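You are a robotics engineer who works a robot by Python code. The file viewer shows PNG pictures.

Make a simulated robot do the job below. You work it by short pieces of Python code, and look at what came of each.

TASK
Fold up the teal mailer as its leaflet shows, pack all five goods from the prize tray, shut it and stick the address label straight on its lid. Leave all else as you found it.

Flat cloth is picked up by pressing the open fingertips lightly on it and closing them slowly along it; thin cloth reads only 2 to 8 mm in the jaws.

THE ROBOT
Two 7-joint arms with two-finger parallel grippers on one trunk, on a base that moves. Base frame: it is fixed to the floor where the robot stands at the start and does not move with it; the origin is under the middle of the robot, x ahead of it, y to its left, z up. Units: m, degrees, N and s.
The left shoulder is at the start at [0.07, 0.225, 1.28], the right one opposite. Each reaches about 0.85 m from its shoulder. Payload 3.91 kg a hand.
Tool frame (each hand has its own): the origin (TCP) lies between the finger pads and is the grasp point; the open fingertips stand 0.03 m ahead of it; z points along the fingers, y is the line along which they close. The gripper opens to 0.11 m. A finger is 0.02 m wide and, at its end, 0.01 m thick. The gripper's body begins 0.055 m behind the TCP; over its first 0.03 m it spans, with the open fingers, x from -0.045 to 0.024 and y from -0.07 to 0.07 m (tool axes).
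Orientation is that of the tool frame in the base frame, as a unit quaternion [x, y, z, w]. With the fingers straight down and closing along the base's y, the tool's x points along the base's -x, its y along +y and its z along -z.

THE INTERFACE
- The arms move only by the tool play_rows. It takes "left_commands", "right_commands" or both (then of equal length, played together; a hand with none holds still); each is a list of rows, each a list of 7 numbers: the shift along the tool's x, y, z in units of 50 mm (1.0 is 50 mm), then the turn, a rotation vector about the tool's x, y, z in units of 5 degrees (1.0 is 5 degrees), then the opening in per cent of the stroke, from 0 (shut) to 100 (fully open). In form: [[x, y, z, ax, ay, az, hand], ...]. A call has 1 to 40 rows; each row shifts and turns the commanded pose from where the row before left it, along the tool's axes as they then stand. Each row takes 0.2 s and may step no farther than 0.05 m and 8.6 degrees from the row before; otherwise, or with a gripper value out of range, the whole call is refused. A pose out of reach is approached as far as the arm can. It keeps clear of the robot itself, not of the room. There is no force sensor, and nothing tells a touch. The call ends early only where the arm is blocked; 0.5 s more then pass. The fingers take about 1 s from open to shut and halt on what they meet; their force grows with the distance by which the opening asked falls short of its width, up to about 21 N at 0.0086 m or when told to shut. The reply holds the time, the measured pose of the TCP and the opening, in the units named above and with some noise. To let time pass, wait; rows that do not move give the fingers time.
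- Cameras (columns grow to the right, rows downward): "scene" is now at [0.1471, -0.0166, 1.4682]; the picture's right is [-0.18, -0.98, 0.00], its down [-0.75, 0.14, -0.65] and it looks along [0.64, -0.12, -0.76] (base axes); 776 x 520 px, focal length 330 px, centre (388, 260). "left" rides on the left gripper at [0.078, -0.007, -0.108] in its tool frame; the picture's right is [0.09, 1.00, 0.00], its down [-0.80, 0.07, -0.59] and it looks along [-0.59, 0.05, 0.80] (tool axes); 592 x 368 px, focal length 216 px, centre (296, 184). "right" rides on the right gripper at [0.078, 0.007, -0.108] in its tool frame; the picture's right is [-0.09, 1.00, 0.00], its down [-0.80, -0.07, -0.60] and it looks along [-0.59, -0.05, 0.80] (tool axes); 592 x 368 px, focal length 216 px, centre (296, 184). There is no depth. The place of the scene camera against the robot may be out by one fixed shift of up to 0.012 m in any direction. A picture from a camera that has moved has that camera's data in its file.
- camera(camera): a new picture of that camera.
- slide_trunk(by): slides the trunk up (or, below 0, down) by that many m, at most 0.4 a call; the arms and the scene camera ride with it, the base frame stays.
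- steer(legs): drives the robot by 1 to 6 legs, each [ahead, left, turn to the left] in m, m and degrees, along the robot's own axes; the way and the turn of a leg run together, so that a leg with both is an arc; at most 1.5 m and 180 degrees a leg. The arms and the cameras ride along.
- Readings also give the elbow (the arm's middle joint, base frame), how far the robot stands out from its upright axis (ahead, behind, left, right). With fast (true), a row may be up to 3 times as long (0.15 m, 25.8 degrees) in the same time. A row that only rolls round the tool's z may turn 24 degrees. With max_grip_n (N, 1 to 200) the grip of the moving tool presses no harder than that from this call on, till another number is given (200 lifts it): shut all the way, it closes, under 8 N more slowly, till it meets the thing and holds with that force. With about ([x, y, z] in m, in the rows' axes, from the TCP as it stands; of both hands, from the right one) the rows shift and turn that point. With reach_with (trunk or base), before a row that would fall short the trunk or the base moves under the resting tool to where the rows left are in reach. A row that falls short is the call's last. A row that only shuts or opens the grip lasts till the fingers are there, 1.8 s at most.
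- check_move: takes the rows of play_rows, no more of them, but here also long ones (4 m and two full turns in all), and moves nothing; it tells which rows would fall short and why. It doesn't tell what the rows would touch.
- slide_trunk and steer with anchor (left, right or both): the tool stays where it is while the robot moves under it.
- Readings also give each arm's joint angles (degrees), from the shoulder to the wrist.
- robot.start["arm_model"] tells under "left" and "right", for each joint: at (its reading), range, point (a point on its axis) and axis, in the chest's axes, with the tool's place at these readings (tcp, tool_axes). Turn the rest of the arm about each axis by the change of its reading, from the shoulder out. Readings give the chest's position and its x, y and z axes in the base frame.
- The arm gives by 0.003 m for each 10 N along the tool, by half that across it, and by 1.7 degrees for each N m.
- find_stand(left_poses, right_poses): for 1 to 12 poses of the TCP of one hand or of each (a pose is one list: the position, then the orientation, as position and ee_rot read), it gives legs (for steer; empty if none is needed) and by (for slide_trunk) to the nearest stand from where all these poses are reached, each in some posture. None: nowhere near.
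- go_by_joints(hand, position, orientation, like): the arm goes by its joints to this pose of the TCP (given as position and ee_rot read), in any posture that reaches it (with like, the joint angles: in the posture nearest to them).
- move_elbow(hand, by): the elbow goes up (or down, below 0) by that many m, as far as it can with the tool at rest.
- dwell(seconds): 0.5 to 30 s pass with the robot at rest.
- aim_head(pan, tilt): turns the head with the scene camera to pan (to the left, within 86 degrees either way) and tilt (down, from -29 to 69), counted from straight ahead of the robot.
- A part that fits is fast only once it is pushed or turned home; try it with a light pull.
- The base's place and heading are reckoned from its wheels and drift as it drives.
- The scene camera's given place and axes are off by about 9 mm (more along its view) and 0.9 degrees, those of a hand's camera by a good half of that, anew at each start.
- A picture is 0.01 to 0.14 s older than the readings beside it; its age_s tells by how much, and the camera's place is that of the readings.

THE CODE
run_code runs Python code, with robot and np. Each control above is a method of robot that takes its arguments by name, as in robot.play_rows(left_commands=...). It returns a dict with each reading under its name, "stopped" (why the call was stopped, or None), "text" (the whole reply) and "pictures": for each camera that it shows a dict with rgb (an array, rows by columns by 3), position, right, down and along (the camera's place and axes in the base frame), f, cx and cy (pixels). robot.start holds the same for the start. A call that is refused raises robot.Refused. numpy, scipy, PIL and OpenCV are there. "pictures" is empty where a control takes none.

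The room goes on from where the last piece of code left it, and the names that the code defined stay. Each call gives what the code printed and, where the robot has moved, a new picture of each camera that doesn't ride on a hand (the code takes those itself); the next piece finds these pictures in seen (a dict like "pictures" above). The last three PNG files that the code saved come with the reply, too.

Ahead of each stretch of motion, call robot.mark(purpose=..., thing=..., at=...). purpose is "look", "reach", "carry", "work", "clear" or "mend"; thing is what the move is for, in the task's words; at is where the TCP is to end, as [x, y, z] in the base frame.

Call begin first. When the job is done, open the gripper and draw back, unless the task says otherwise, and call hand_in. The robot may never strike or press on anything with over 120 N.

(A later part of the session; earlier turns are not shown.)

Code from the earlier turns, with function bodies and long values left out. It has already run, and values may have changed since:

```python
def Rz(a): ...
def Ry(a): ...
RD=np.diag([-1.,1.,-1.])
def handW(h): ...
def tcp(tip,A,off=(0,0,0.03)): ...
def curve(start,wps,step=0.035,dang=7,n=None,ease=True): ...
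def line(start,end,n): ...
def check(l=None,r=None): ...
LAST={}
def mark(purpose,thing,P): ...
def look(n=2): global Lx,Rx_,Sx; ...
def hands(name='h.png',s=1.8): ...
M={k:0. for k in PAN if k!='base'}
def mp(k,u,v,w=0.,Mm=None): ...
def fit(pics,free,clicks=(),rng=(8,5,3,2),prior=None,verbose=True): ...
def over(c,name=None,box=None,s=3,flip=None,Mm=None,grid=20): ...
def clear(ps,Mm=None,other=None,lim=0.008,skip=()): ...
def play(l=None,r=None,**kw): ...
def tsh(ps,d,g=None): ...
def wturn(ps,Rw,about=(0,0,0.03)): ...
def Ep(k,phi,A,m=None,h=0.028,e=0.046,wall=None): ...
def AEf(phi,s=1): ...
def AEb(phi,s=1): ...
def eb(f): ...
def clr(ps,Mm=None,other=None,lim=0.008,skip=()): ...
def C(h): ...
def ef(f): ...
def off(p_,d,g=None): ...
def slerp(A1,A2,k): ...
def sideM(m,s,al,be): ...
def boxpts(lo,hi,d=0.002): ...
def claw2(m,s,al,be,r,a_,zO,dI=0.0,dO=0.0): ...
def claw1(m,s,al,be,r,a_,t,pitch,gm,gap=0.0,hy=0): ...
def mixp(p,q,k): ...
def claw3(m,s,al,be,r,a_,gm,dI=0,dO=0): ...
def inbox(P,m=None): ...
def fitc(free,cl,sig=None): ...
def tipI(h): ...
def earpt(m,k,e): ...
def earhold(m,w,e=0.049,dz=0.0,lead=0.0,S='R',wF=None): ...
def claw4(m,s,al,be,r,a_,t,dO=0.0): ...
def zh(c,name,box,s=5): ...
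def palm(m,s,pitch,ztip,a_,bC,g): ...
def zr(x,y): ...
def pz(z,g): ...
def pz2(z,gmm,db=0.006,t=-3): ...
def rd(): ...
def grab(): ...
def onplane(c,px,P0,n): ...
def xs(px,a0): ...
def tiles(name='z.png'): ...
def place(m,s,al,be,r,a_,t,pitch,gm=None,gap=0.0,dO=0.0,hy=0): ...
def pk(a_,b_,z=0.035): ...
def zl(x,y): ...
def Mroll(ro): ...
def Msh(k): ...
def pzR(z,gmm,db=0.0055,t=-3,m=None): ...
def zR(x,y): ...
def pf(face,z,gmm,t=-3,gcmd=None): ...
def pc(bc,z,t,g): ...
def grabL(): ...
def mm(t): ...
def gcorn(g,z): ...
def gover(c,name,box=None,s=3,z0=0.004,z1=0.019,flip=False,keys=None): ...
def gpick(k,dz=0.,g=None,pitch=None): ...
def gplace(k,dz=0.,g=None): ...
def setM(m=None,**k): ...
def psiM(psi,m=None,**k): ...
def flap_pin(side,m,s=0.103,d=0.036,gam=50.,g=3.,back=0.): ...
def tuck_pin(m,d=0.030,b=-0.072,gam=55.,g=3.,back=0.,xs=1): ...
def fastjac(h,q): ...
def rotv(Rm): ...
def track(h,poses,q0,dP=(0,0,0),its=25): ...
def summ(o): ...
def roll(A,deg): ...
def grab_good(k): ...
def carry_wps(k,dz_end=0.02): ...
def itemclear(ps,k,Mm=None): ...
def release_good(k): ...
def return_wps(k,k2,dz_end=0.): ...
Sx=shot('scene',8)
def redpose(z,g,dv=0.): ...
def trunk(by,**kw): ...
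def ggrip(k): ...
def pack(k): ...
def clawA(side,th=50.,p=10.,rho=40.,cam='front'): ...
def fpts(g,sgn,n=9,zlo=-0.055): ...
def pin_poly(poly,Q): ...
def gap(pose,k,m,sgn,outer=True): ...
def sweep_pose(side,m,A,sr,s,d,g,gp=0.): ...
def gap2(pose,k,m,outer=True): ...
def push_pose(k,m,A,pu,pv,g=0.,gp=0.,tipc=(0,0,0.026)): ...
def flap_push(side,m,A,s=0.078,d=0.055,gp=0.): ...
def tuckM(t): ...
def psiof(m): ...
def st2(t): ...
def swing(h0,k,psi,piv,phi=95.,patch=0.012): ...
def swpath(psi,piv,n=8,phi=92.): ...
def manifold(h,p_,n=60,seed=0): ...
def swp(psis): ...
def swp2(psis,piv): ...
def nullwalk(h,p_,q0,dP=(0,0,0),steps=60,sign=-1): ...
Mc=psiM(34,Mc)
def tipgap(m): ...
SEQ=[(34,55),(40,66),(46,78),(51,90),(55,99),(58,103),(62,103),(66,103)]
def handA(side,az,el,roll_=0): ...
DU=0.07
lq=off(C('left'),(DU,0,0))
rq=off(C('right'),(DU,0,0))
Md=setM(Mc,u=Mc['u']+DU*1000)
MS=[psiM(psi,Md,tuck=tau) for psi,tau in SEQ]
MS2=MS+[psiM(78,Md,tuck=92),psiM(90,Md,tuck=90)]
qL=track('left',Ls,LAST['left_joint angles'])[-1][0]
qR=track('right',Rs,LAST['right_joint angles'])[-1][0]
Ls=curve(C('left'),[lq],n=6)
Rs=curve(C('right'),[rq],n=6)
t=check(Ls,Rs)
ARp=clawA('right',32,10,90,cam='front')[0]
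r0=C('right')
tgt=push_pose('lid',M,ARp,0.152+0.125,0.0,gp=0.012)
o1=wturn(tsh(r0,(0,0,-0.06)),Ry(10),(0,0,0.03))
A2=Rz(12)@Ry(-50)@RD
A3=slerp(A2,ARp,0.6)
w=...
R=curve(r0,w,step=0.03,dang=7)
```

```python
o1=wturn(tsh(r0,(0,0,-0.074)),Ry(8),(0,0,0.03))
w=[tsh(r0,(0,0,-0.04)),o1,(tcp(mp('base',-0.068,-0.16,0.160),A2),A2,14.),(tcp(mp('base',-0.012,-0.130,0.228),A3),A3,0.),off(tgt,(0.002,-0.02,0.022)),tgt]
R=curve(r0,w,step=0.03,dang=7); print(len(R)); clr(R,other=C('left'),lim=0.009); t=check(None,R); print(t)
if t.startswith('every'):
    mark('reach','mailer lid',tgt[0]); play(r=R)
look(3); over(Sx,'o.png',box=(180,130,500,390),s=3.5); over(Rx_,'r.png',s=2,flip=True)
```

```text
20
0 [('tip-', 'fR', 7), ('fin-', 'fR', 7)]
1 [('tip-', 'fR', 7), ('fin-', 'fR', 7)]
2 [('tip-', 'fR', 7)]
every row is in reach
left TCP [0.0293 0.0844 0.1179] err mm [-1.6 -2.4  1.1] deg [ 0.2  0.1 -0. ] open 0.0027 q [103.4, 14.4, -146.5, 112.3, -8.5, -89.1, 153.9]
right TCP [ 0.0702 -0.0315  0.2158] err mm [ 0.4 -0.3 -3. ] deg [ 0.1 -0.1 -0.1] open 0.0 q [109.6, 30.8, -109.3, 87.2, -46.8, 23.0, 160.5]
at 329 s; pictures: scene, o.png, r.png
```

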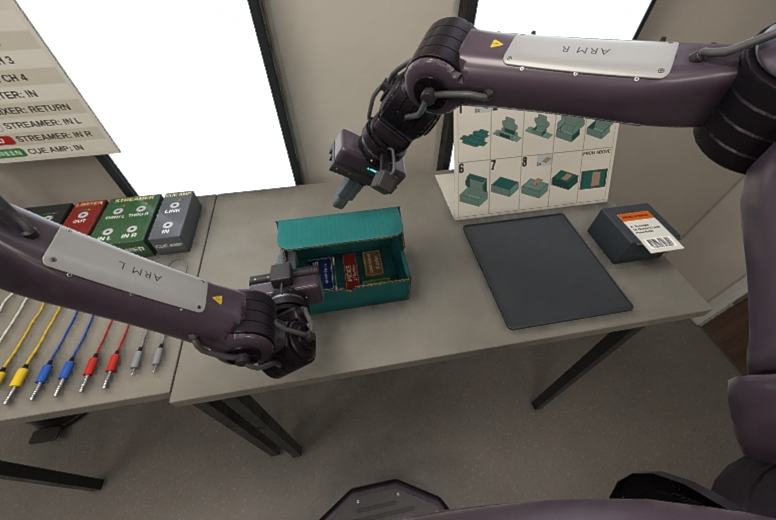

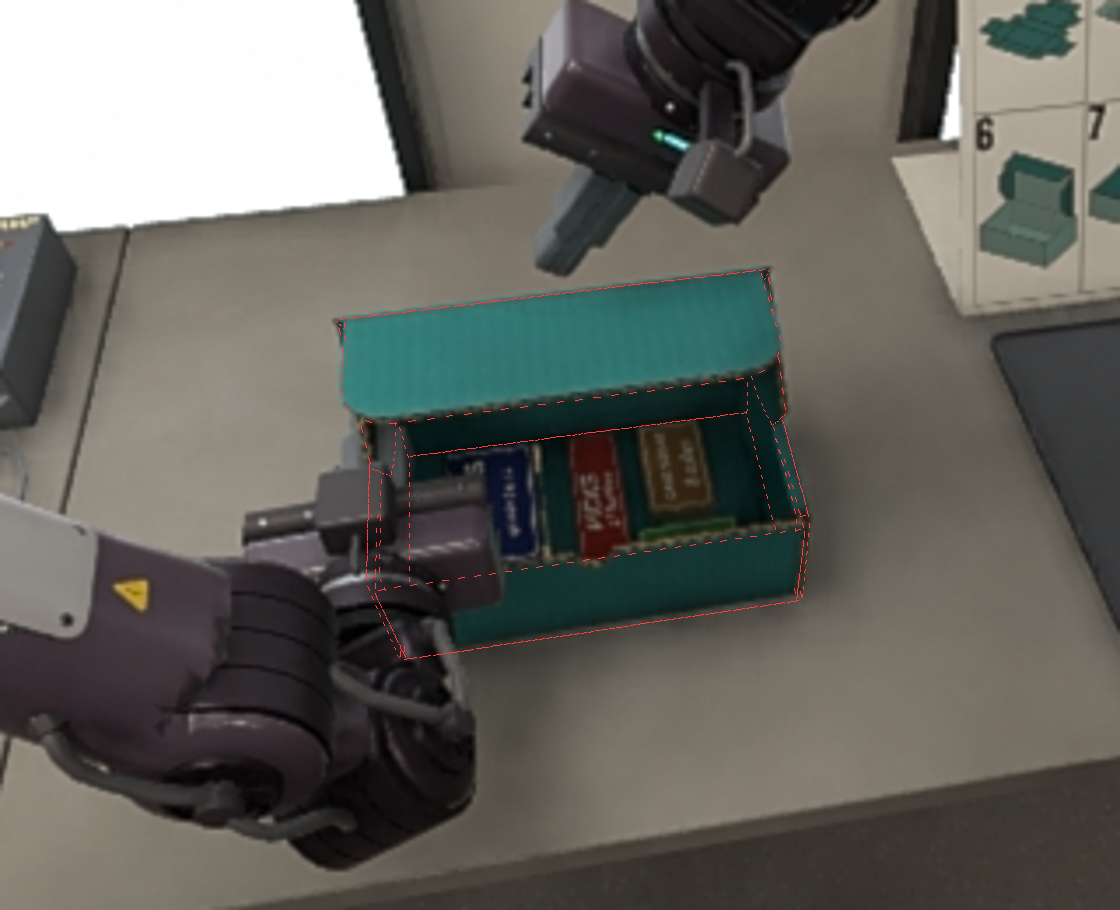

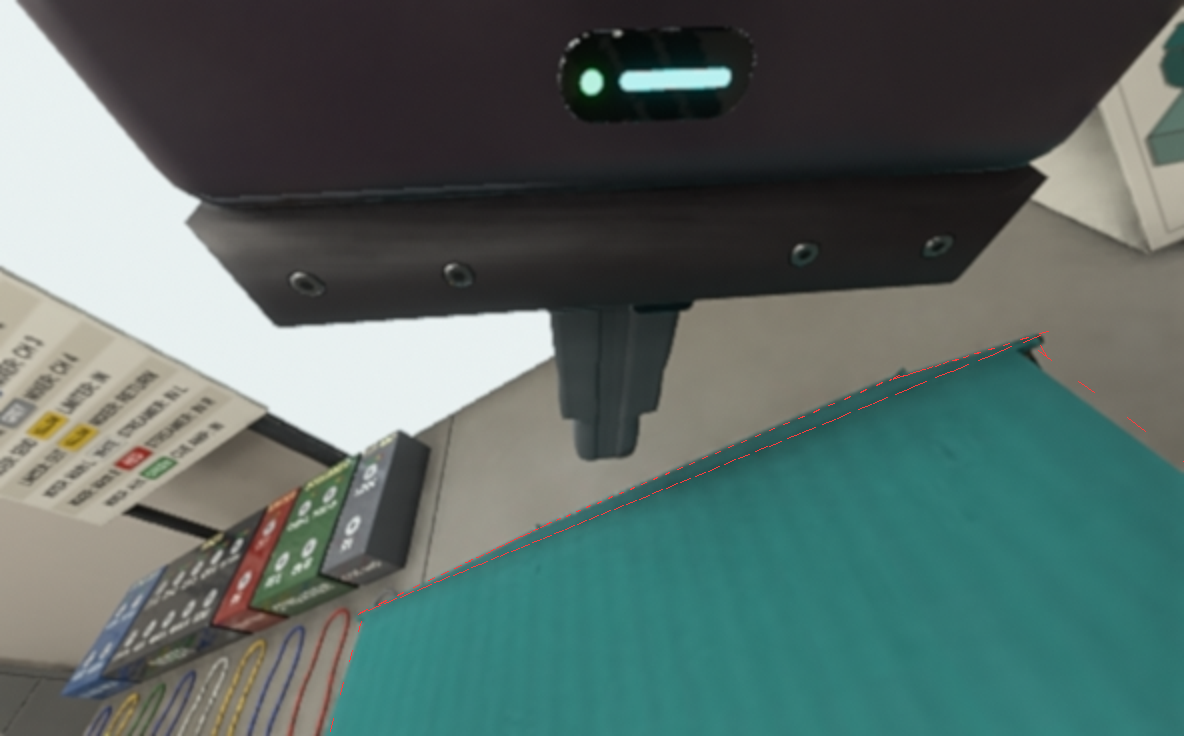

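```python
ALp=handA('left',45,42,45); M['fL']=88.
l0=off(C('left'),(0,0,0),22); tgtL=push_pose('tuck',M,ALp,0.2975+0.041,0.0,gp=0.010)
o1=wturn(tsh(l0,(0,0,-0.074)),Ry(8),(0,0,0.03)); A2=Rz(-12)@Ry(-55)@RD; A3=slerp(A2,ALp,0.6)
w=[tsh(l0,(0,0,-0.04)),o1,(tcp(mp('base',-0.092,0.120,0.160),A2),A2,12.),(tcp(mp('base',-0.095,0.065,0.222),A3),A3,0.),off(tgtL,(-0.008,0.012,0.012)),tgtL]
L=curve(l0,w,step=0.03,dang=7); print(len(L)); clr(L,other=C('right'),lim=0.009); t=check(L,None); print(t)
MS=[psiM(psi,M,tuck=tau) for psi,tau in SEQ]
Lc=[push_pose('tuck',m,ALp,0.2975+0.041,0.0) for m in MS]; Rc=[push_pose('lid',m,ARp,0.152+0.125,0.0) for m in MS]
print(check(L+Lc,[C('right')]*len(L)+Rc))
for a_,b_,m in zip(Lc,Rc,MS): print([c for c in clear(a_,m,other=b_,lim=0.008) if c[1]!='tuck'])
```

```text
15
0 [('tip+', 'fL', 9), ('fin+', 'fL', 8)]
1 [('tip+', 'fL', 8), ('fin+', 'fL', 8)]
2 [('tip+', 'fL', 9)]
every row is in reach
every row is in reach
[('body', 'other cam', 20)]
[('body', 'other cam', 19)]
[]
[]
[]
[]
[]
[('tip+', 'F', 7)]
at 329 s; pictures: scene
```

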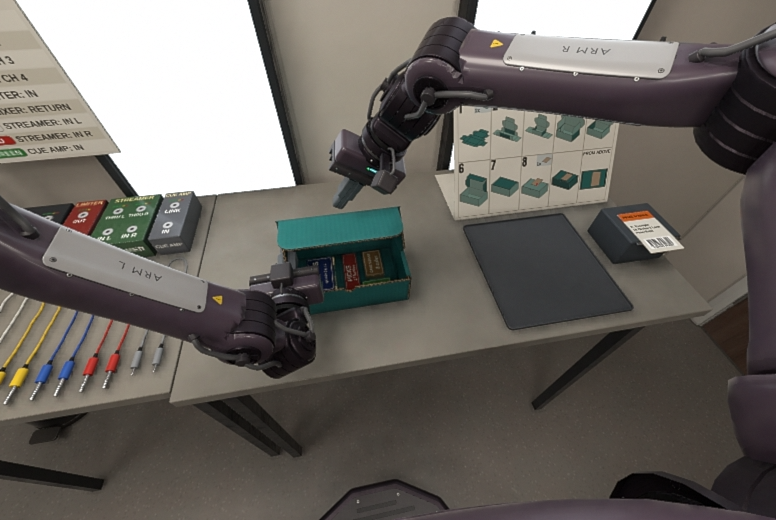

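```python
BL_=0.007
tgtL=push_pose('tuck',M,ALp,0.2975+0.041,BL_,gp=0.014); w[-2]=off(tgtL,(-0.008,0.012,0.012)); w[-1]=tgtL; w[3]=off(w[3],(0,0,0.006))
L=curve(l0,w,step=0.03,dang=7)
mark('clear','mailer left side flap',l0[0]); play(l=[l0],quiet=True)
mark('reach','mailer tuck flap',tgtL[0]); play(l=L)
look(3); Mb=dict(M); fit([Sx,Lx,Rx_],['u','v','yaw','F','lid','tuck'],rng=(6,4,3,2)); print(psiof(M))
over(Sx,'o.png',box=(180,130,500,390),s=3.5); over(Lx,'l.png',s=2,flip=True); over(Rx_,'r.png',s=2,flip=True)
```

```text
left TCP [-0.0142  0.0013  0.245 ] err mm [-1.6 -1.9  0.1] deg [ 0.  -0.1 -0.1] open 0.0 q [86.4, 45.0, -77.4, 120.2, -56.4, -19.3, 157.2]
right TCP [ 0.071  -0.0308  0.2175] err mm [ 1.1  0.4 -1.2] deg [-0.  -0.2 -0.2] open 0.0 q [109.4, 30.9, -109.3, 87.3, -46.6, 22.6, 160.5]
{'u': 49.0, 'v': -18.8, 'yaw': -0.3, 'F': 85.7, 'lid': 30.0, 'tuck': 85.8} n [170, 82, 39] med 0.32
28.603051573393287
at 333 s; pictures: scene, o.png, l.png, r.png
```

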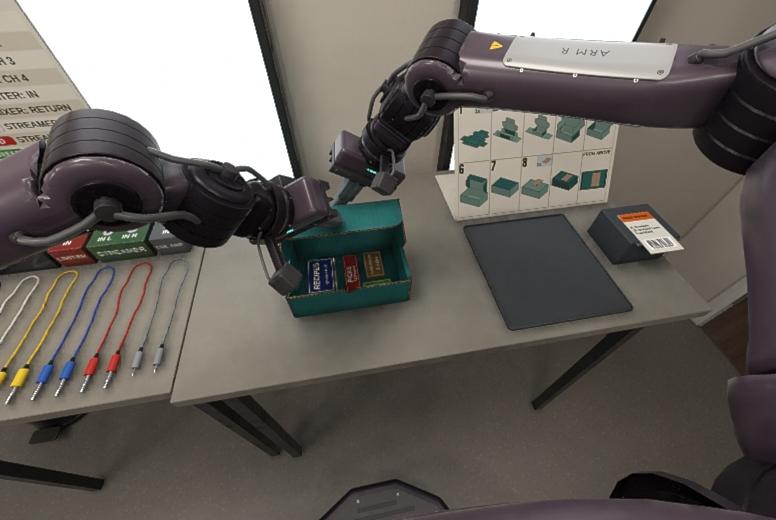

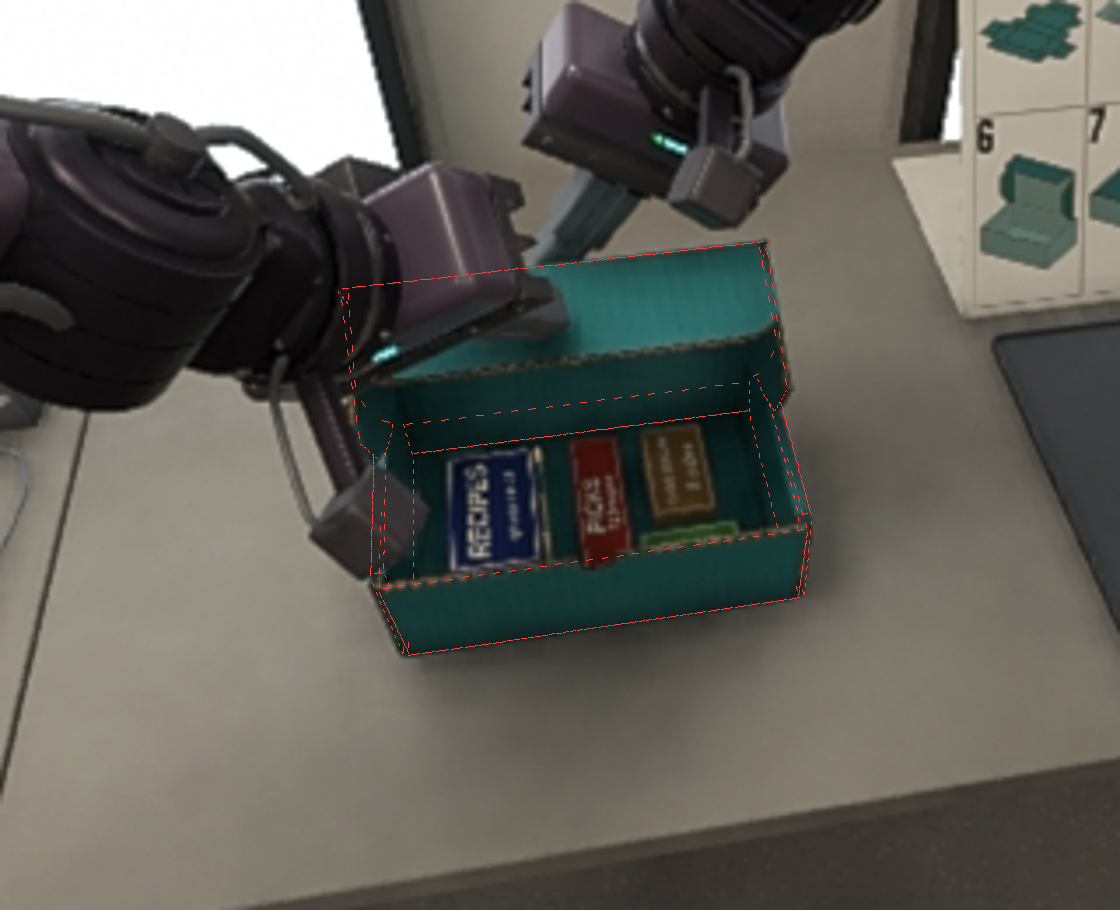

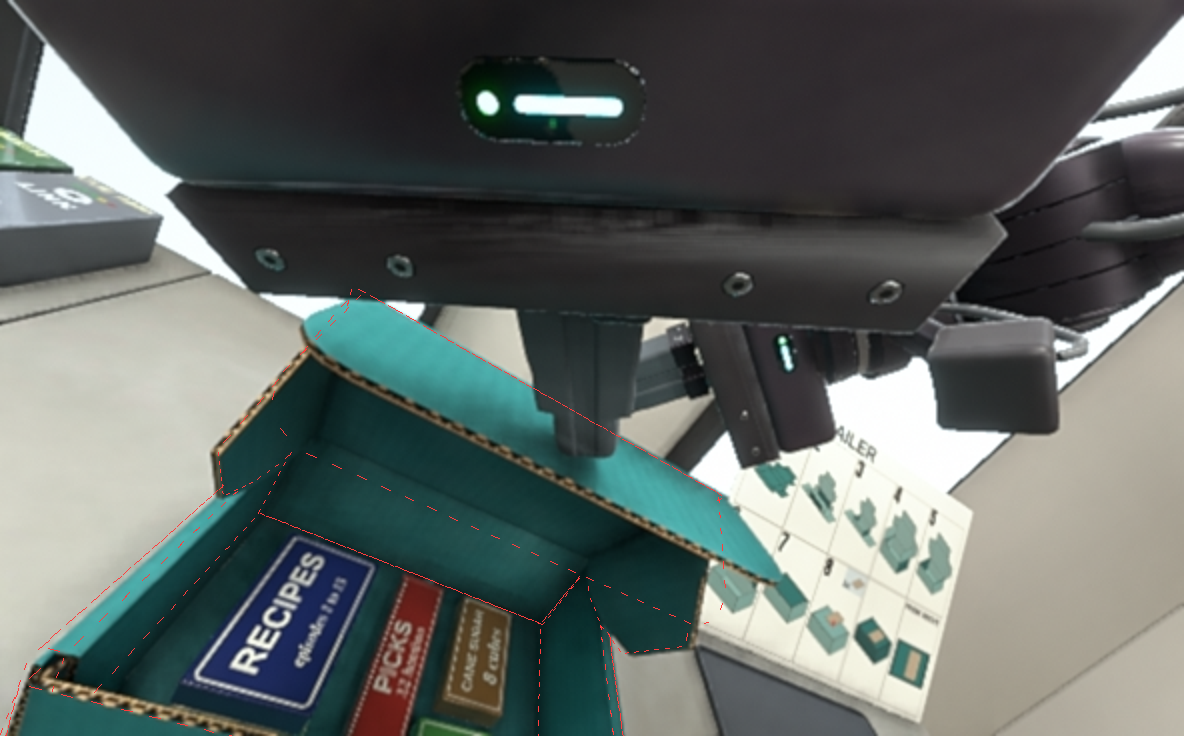

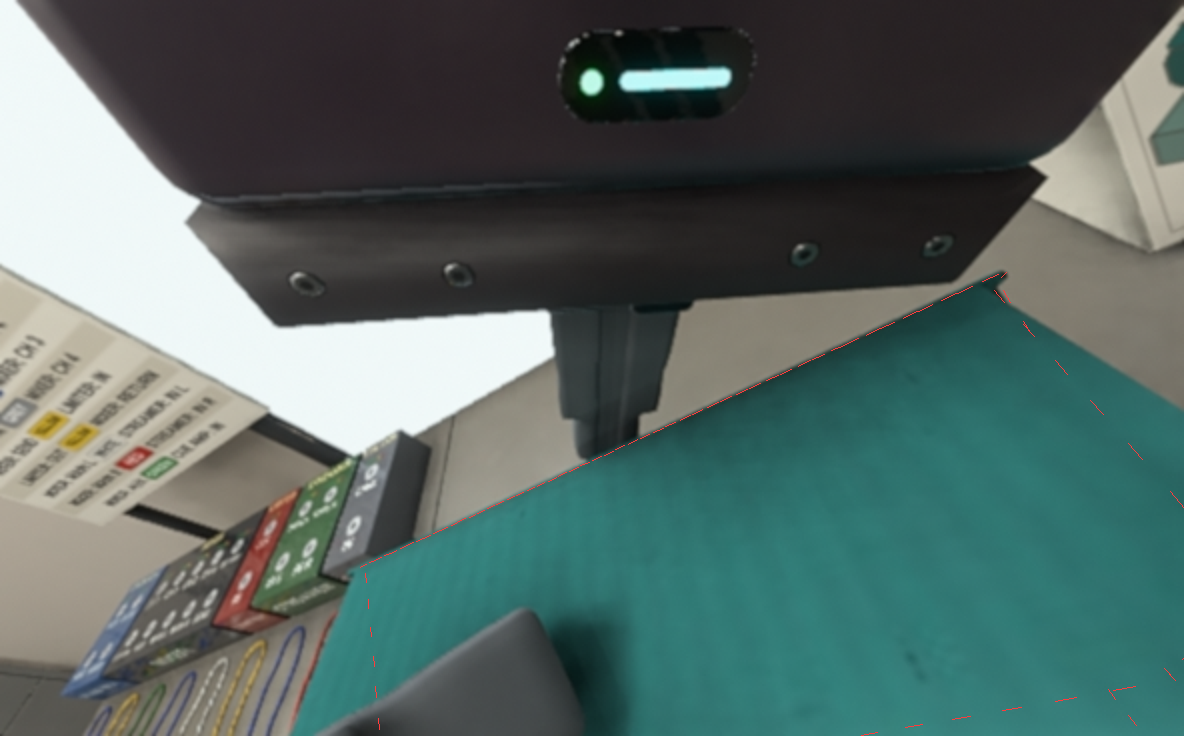

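```python
M.update(tuck=55.,fL=85.,fR=85.,u=47.5,v=-18.)
fit([Sx,Lx,Rx_],['u','v','yaw','F','B','lid','fL','fR'],rng=(4,3,2)); print(psiof(M))
print('L gap',gap2(handW('left')+(0,),'tuck',M),'R gap',gap2(handW('right')+(0,),'lid',M))
over(Lx,'l.png',s=2,flip=True); over(Sx,'o.png',box=(250,170,450,340),s=5)
```

```text
{'u': 49.3, 'v': -18.6, 'yaw': -0.3, 'F': 86.6, 'B': 89.8, 'lid': 28.4, 'fL': 88.8, 'fR': 88.0} n [174, 98, 49] med 0.34
28.172865000968756
L gap (np.float64(-0.00013173625469151563), array([ 0.3601149 ,  0.0116088 , -0.00106826])) R gap (np.float64(-0.001519944975064148), array([ 0.27505804, -0.00502042,  0.00031994]))
at 333 s; pictures: l.png, o.png
```

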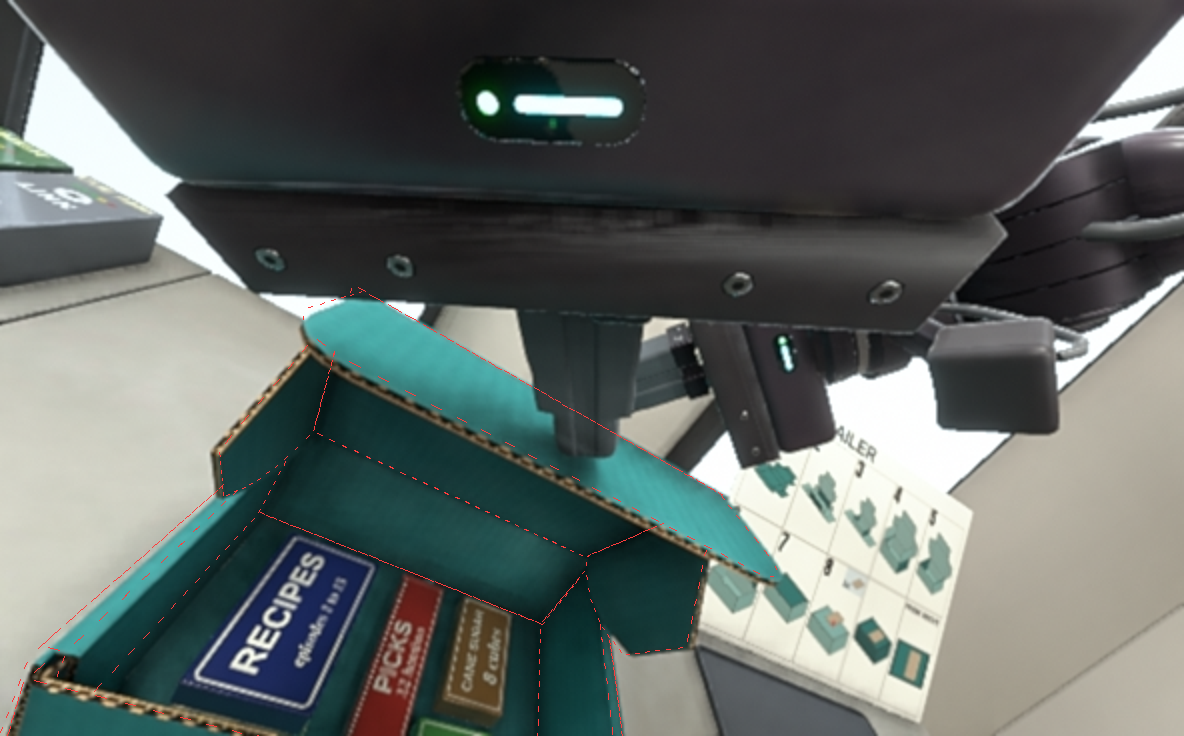

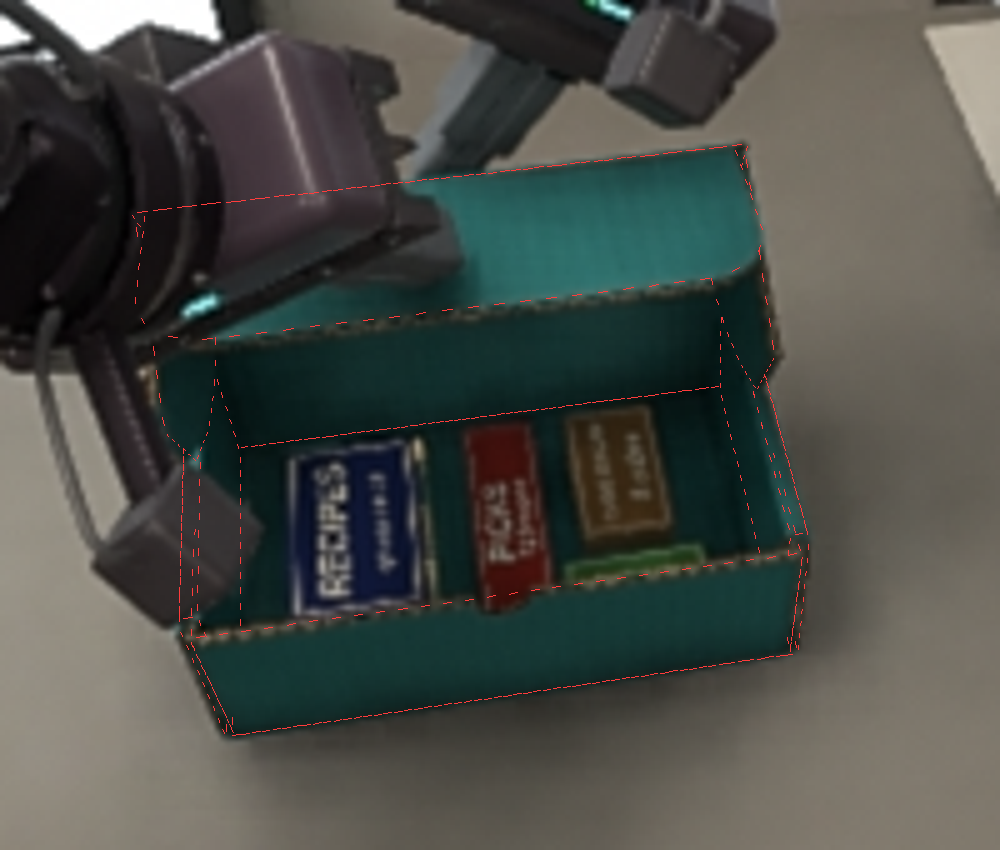

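```python
M.update(fL=87.,fR=87.,B=89.8); Ma=dict(M)
SQ=[(29.3,58,.054),(32,61,.050),(36,65,.046),(40,70,.044),(44,76,.043),(47.5,82,.043),(50.5,88,.043),(53,94,.043),(55,99,.043),(56.5,102,.043),(57,103.5,.043)]
MS=[psiM(p_,Ma,tuck=t_) for p_,t_,d_ in SQ]
L=[push_pose('tuck',m,ALp,0.2975+d_,BL_) for m,(p_,t_,d_) in zip(MS,SQ)]; R=[push_pose('lid',m,ARp,0.152+0.124,0.0,gp=0.0) for m in MS]
print((L[0][0]-C('left')[0]).round(4),(R[0][0]-C('right')[0]).round(4),tipgap(MS[-1])); t=check(L,R); print(t)
print([[c for c in clear(a_,m,other=b_,lim=0.006) if c[1]!='tuck'] for a_,b_,m in zip(L,R,MS)])
if t.startswith('every'):
    mark('work','mailer lid and tuck flap',L[-1][0]); play(l=L,r=R); M.update(MS[-1])
look(3); over(Sx,'o.png',box=(250,170,450,340),s=5); over(Lx,'l.png',s=2,flip=True); over(Rx_,'r.png',s=2,flip=True)
```

```text
[-0.001  -0.0009 -0.0057] [ 0.0013 -0.0012 -0.0032] (np.float64(6.7), np.float64(10.8))
every row is in reach
[[], [], [], [], [], [], [], [], [], [], []]
left TCP [-0.0382  0.0014  0.1386] err mm [-1.4 -1.1 -0.5] deg [-0.  -0.2 -0.1] open 0.0 q [73.6, 47.8, -86.5, 121.8, -38.9, -30.2, 142.9]
right TCP [ 0.0213 -0.0311  0.177 ] err mm [-2.   1.  -2.5] deg [-0.  -0.  -0.1] open 0.0 q [106.1, 36.3, -109.5, 98.9, -44.2, 14.4, 162.8]
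at 336 s; pictures: scene, o.png, l.png, r.png
```

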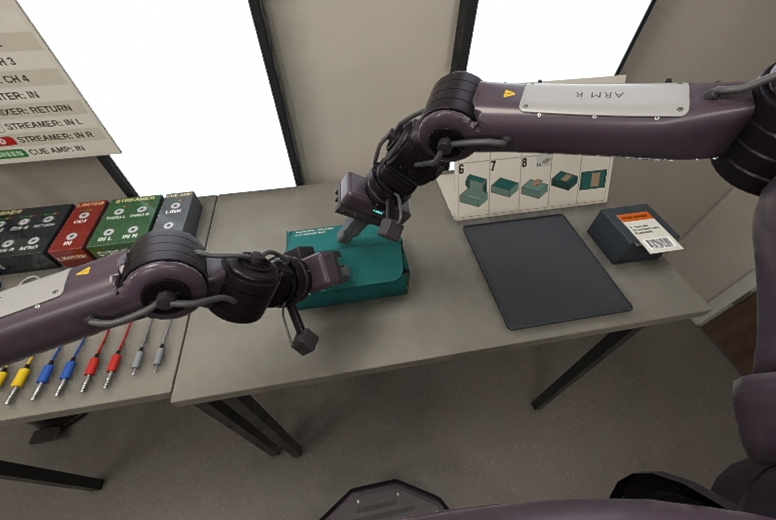

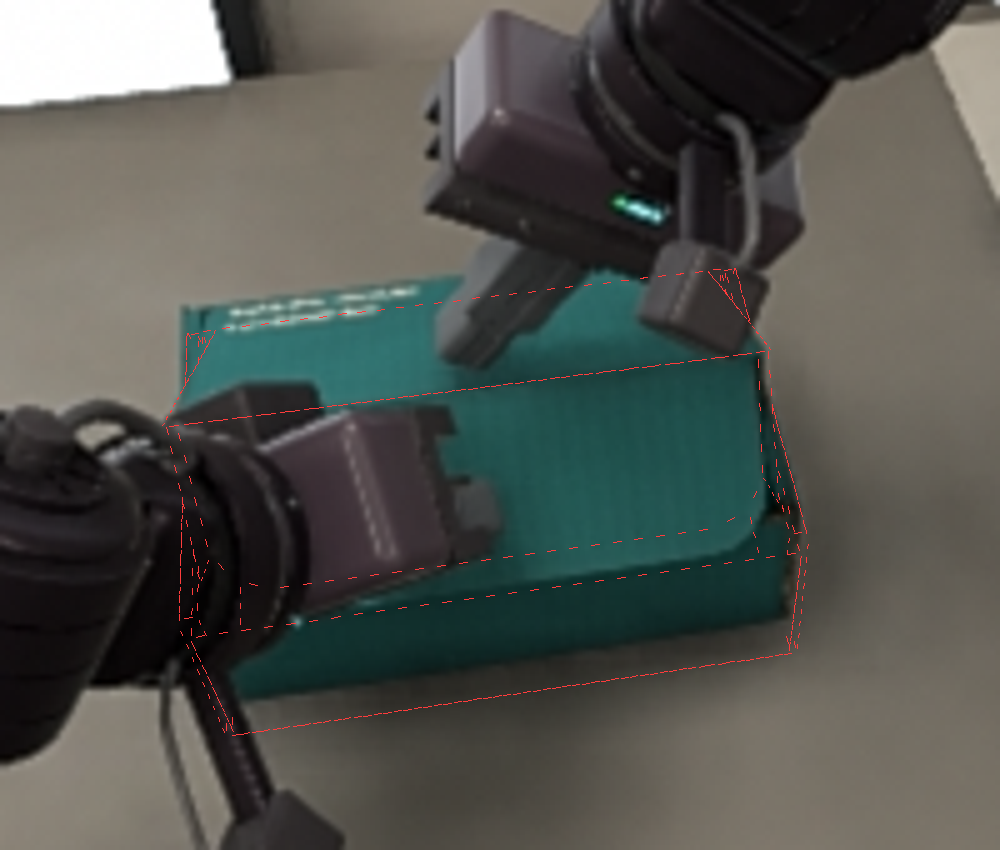

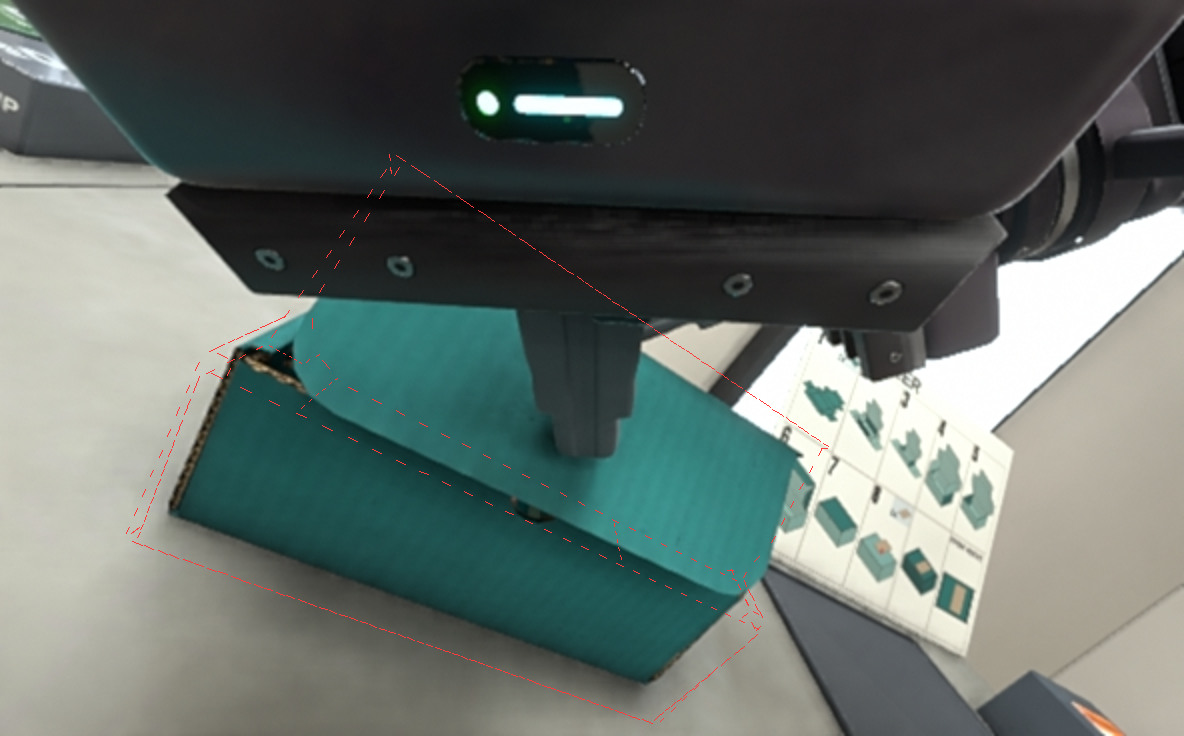

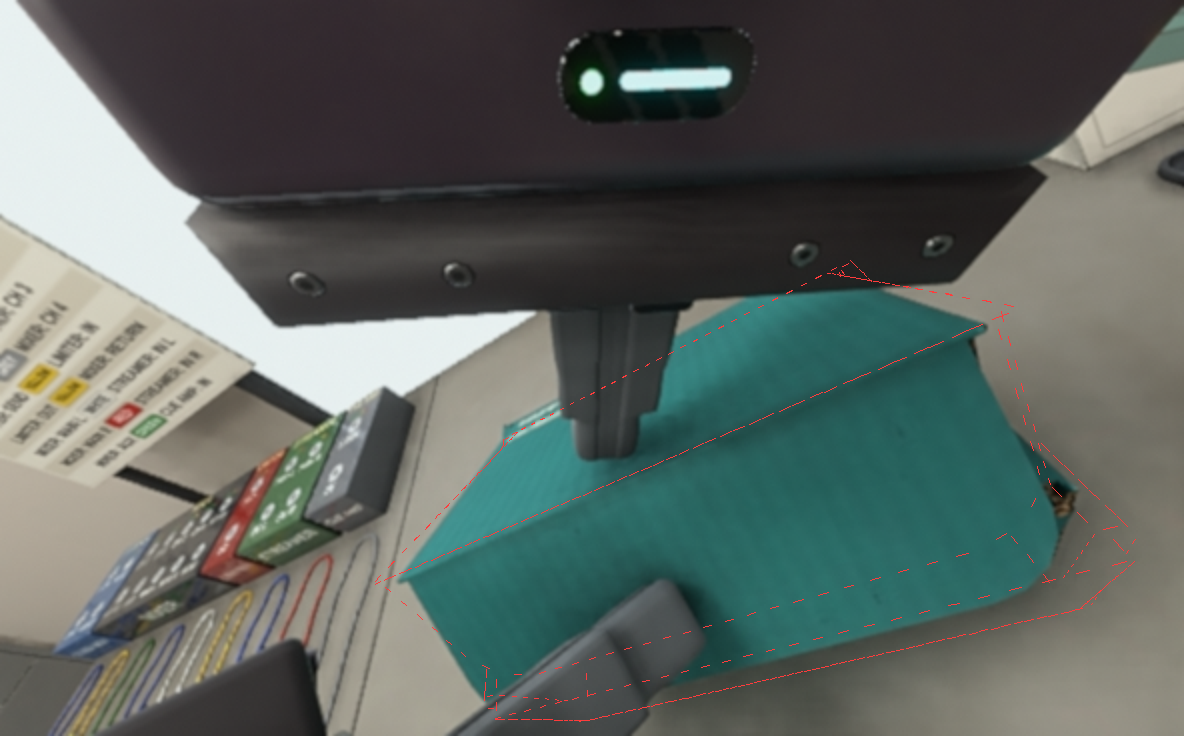

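```python
M.update(u=69.); M.update(psiM(66,tuck=78.))
fit([Sx,Lx,Rx_],['u','v','yaw','lid','tuck'],rng=(8,5,3))
fit([Sx,Lx,Rx_],['u','v','yaw','F','B','lid','tuck'],rng=(4,3,2)); print(psiof(M),tipgap(M))
print('L gap',gap2(handW('left')+(0,),'tuck',M),'R gap',gap2(handW('right')+(0,),'lid',M))
over(Sx,'o.png',box=(250,170,450,340),s=5); over(Lx,'l.png',s=2,flip=True); over(Rx_,'r.png',s=2,flip=True)
```

```text
{'u': 65.3, 'v': -16.3, 'yaw': 0.3, 'lid': 63.2, 'tuck': 76.7} n [150, 98, 102] med 0.6
{'u': 65.8, 'v': -15.9, 'yaw': 0.4, 'F': 84.8, 'B': 94.1, 'lid': 58.0, 'tuck': 82.1} n [148, 100, 104] med 0.27
62.05337658112185 (np.float64(-20.9), np.float64(9.4))
L gap (np.float64(-0.0006712441055414758), array([ 0.33122027,  0.013102  , -0.00052876])) R gap (np.float64(0.003139607477946473), array([ 0.28901377, -0.00774683, -0.00433961]))
at 336 s; pictures: o.png, l.png, r.png
```

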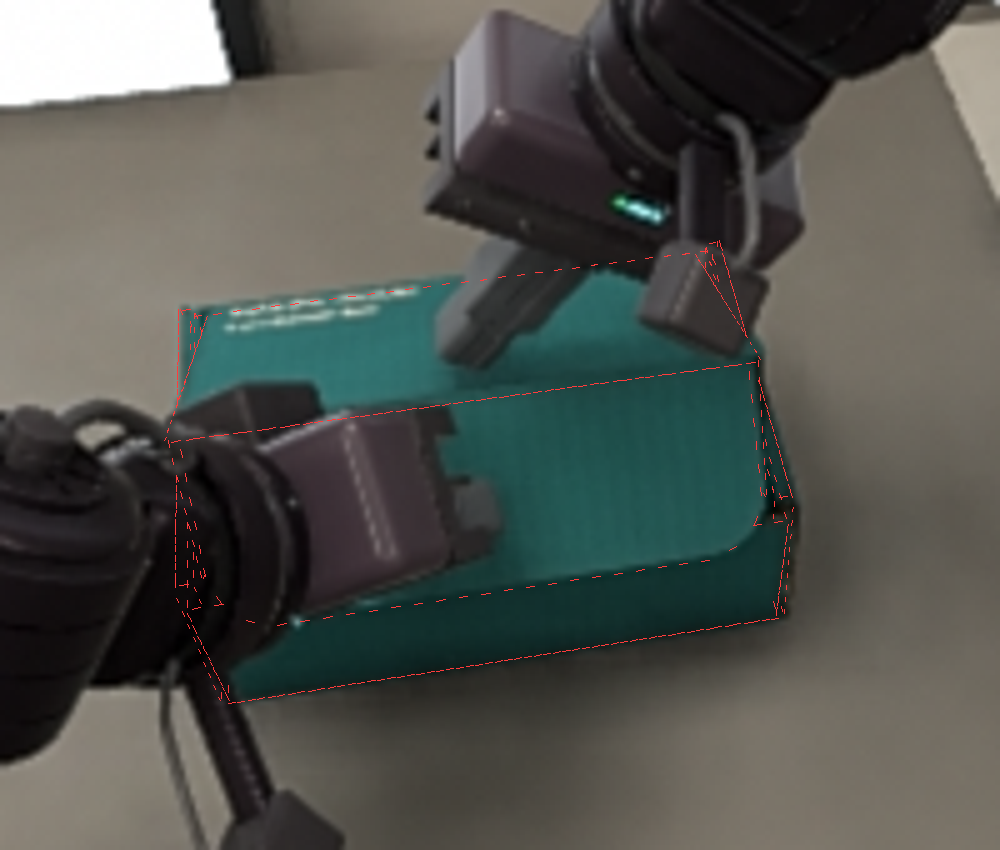

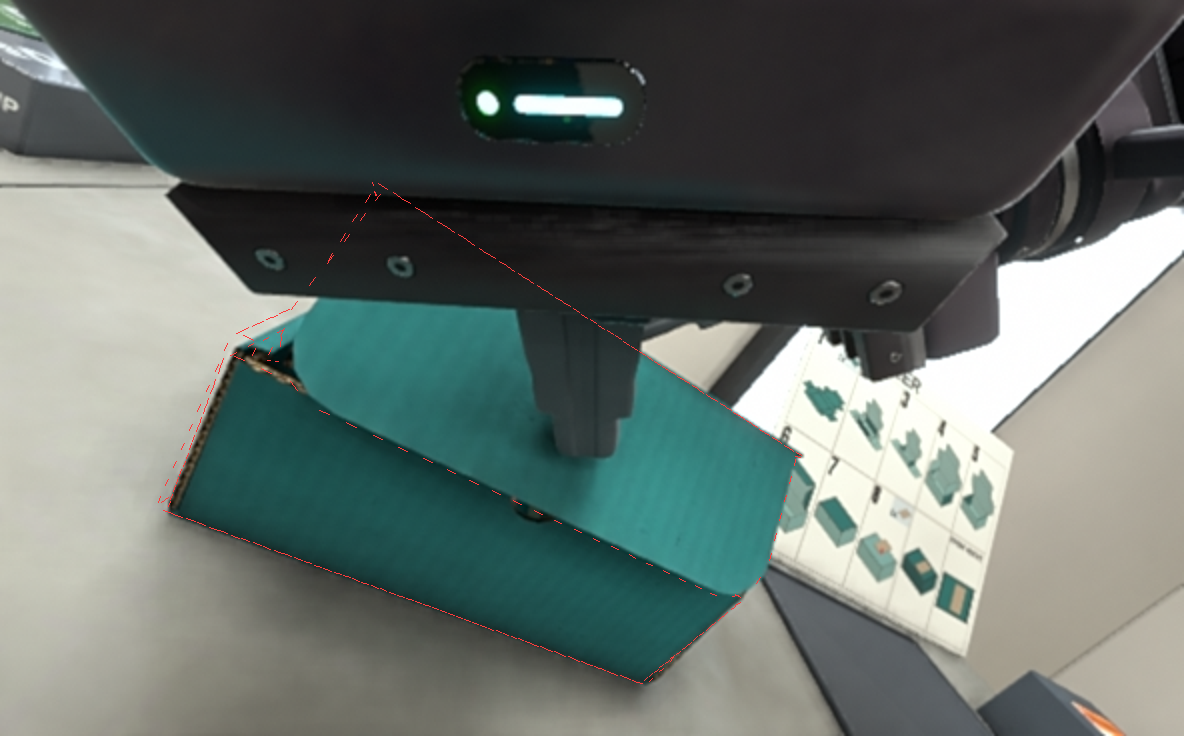

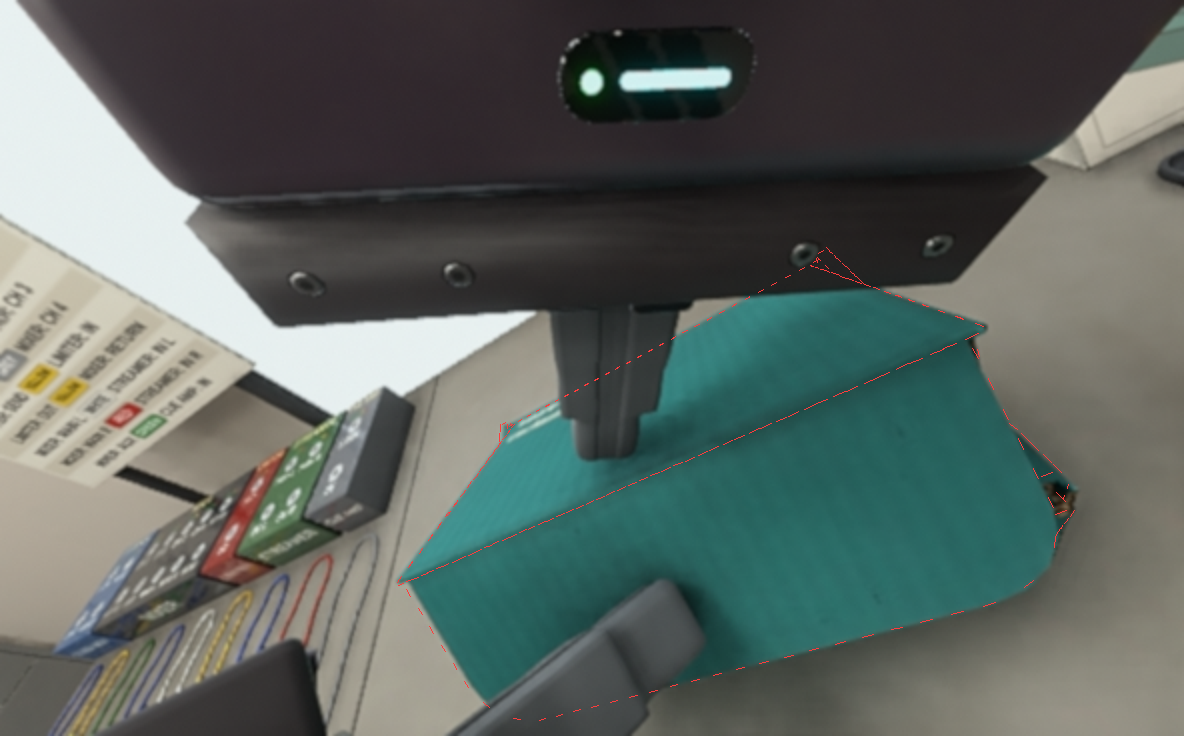

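```python
M.update(B=92.5); M.update(psiM(62.3,tuck=80.5))
ARs=clawA('right',27,8,90,cam='front')[0]
def stop_pose(m,gp,z=0.064,b=0.006):
    p_=(tcp(mp('base',0.10,b,0,m)*[1,1,0]+[0,0,z],ARs),ARs,0.); n=Rz(m['yaw'])@np.array([1.,0,0])
    for it in range(3):
        w,q=gap2(p_,'B',m); p_=off(p_,-n*(w-gp))
    return p_
sp=stop_pose(M,0.001); print(sp[0].round(4),gap2(sp,'B',M))
for m in(M,psiM(55,tuck=103)): print([c for c in clear(sp,m,other=C('left'),lim=0.015) if not(c[1] in('B','eBL','eBR') and c[0][:3] in('tip','fin'))])
r0=C('right'); w=[(r0[0]+np.array([0.03,0,0.006]),slerp(r0[1],ARs,0.3),0.),off(sp,(-0.012,0,0.058)),off(sp,(0.012,0,0.022)),off(sp,(0.008,0,0.002)),sp]
R=curve(r0,w,step=0.025); print(len(R)); clr(R,other=C('left'),lim=0.006); t=check(None,R); print(t)
```

```text
[ 0.149  -0.0227  0.0905] (np.float64(0.0010000000108112857), array([ 0.15098484, -0.0178693 , -0.0022    ]))
[('tip+', 'lid', 3), ('tip-', 'lid', 3), ('fin+', 'lid', 4), ('fin-', 'lid', 2), ('body', 'lid', 13), ('cam', 'lid', 15)]
[('tip+', 'lid', 3), ('tip-', 'lid', 3), ('fin+', 'lid', 4), ('fin-', 'lid', 2), ('body', 'lid', 9), ('cam', 'lid', 0), ('cam', 'tuck', 11)]
10
9 [('tip+', 'B', 3), ('tip-', 'B', 3), ('fin+', 'B', 4), ('fin-', 'B', 2), ('tip+', 'lid', 3), ('tip-', 'lid', 3), ('fin+', 'lid', 4), ('fin-', 'lid', 2)]
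every row is in reach
at 336 s; pictures: scene
```

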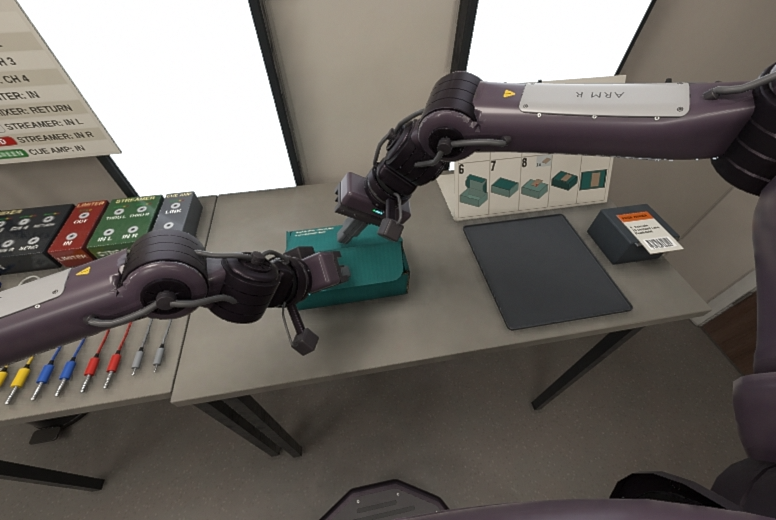

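```python
ARs=clawA('right',20,1,90,cam='front')[0]
sp=stop_pose(M,0.001,z=0.067,b=0.016); print(sp[0].round(4),gap2(sp,'B',M))
for m in(M,psiM(54,tuck=103)): print([c for c in clear(sp,m,other=C('left'),lim=0.015) if not(c[1] in('B','eBL','eBR') and c[0][:3] in('tip','fin'))])
r0=C('right'); w=[(r0[0]+np.array([0.03,0,0.006]),slerp(r0[1],ARs,0.3),0.),off(sp,(-0.012,0,0.058)),off(sp,(0.012,0,0.022)),off(sp,(0.008,0,0.002)),sp]
R=curve(r0,w,step=0.025); print(len(R)); clr(R[:-1],other=C('left'),lim=0.005); t=check(None,R); print(t)
if t.startswith('every'):
    mark('mend','mailer back wall',sp[0]); play(r=R)
look(3); Mb=dict(M); fit([Sx,Lx,Rx_],['u','v','yaw','F','B','lid','tuck'],rng=(4,3,2)); print(psiof(M),tipgap(M))
print('L gap',gap2(handW('left')+(0,),'tuck',M),'R gap',gap2(handW('right')+(0,),'B',M))
over(Sx,'o.png',box=(250,170,450,340),s=5); over(Lx,'l.png',s=2,flip=True); over(Rx_,'r.png',s=2,flip=True)
```

```text
[ 0.1497 -0.0095  0.0952] (np.float64(0.0010000000133096206), array([ 0.13825914,  0.00605603, -0.0022    ]))
[('tip+', 'lid', 3), ('tip-', 'lid', 3), ('fin+', 'lid', 9), ('fin-', 'lid', 4)]
[('tip+', 'lid', 3), ('tip-', 'lid', 3), ('fin+', 'lid', 9), ('fin-', 'lid', 4)]
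10
every row is in reach
left TCP [-0.0377  0.001   0.139 ] err mm [-0.9 -1.4 -0.1] deg [ 0.  -0.2 -0.2] open 0.0 q [73.6, 47.8, -86.5, 122.1, -38.9, -30.3, 143.0]
right TCP [ 0.1498 -0.0088  0.0928] err mm [ 0.1  0.7 -2.4] deg [-0.  -0.2 -0.3] open 0.0 q [94.1, -4.7, -127.7, 32.0, -50.6, 46.4, 145.4]
{'u': 68.6, 'v': -17.5, 'yaw': -0.1, 'F': 86.0, 'B': 93.0, 'lid': 59.4, 'tuck': 77.9} n [192, 101, 70] med 0.36
62.37647333337293 (np.float64(-25.3), np.float64(11.7))
L gap (np.float64(0.00024749942444229835), array([ 0.33422612,  0.0106692 , -0.0014475 ])) R gap (np.float64(-0.0012269693102564085), array([1.35991808e-01, 9.13833145e-03, 2.69693103e-05]))
at 339 s; pictures: scene, o.png, l.png, r.png
```

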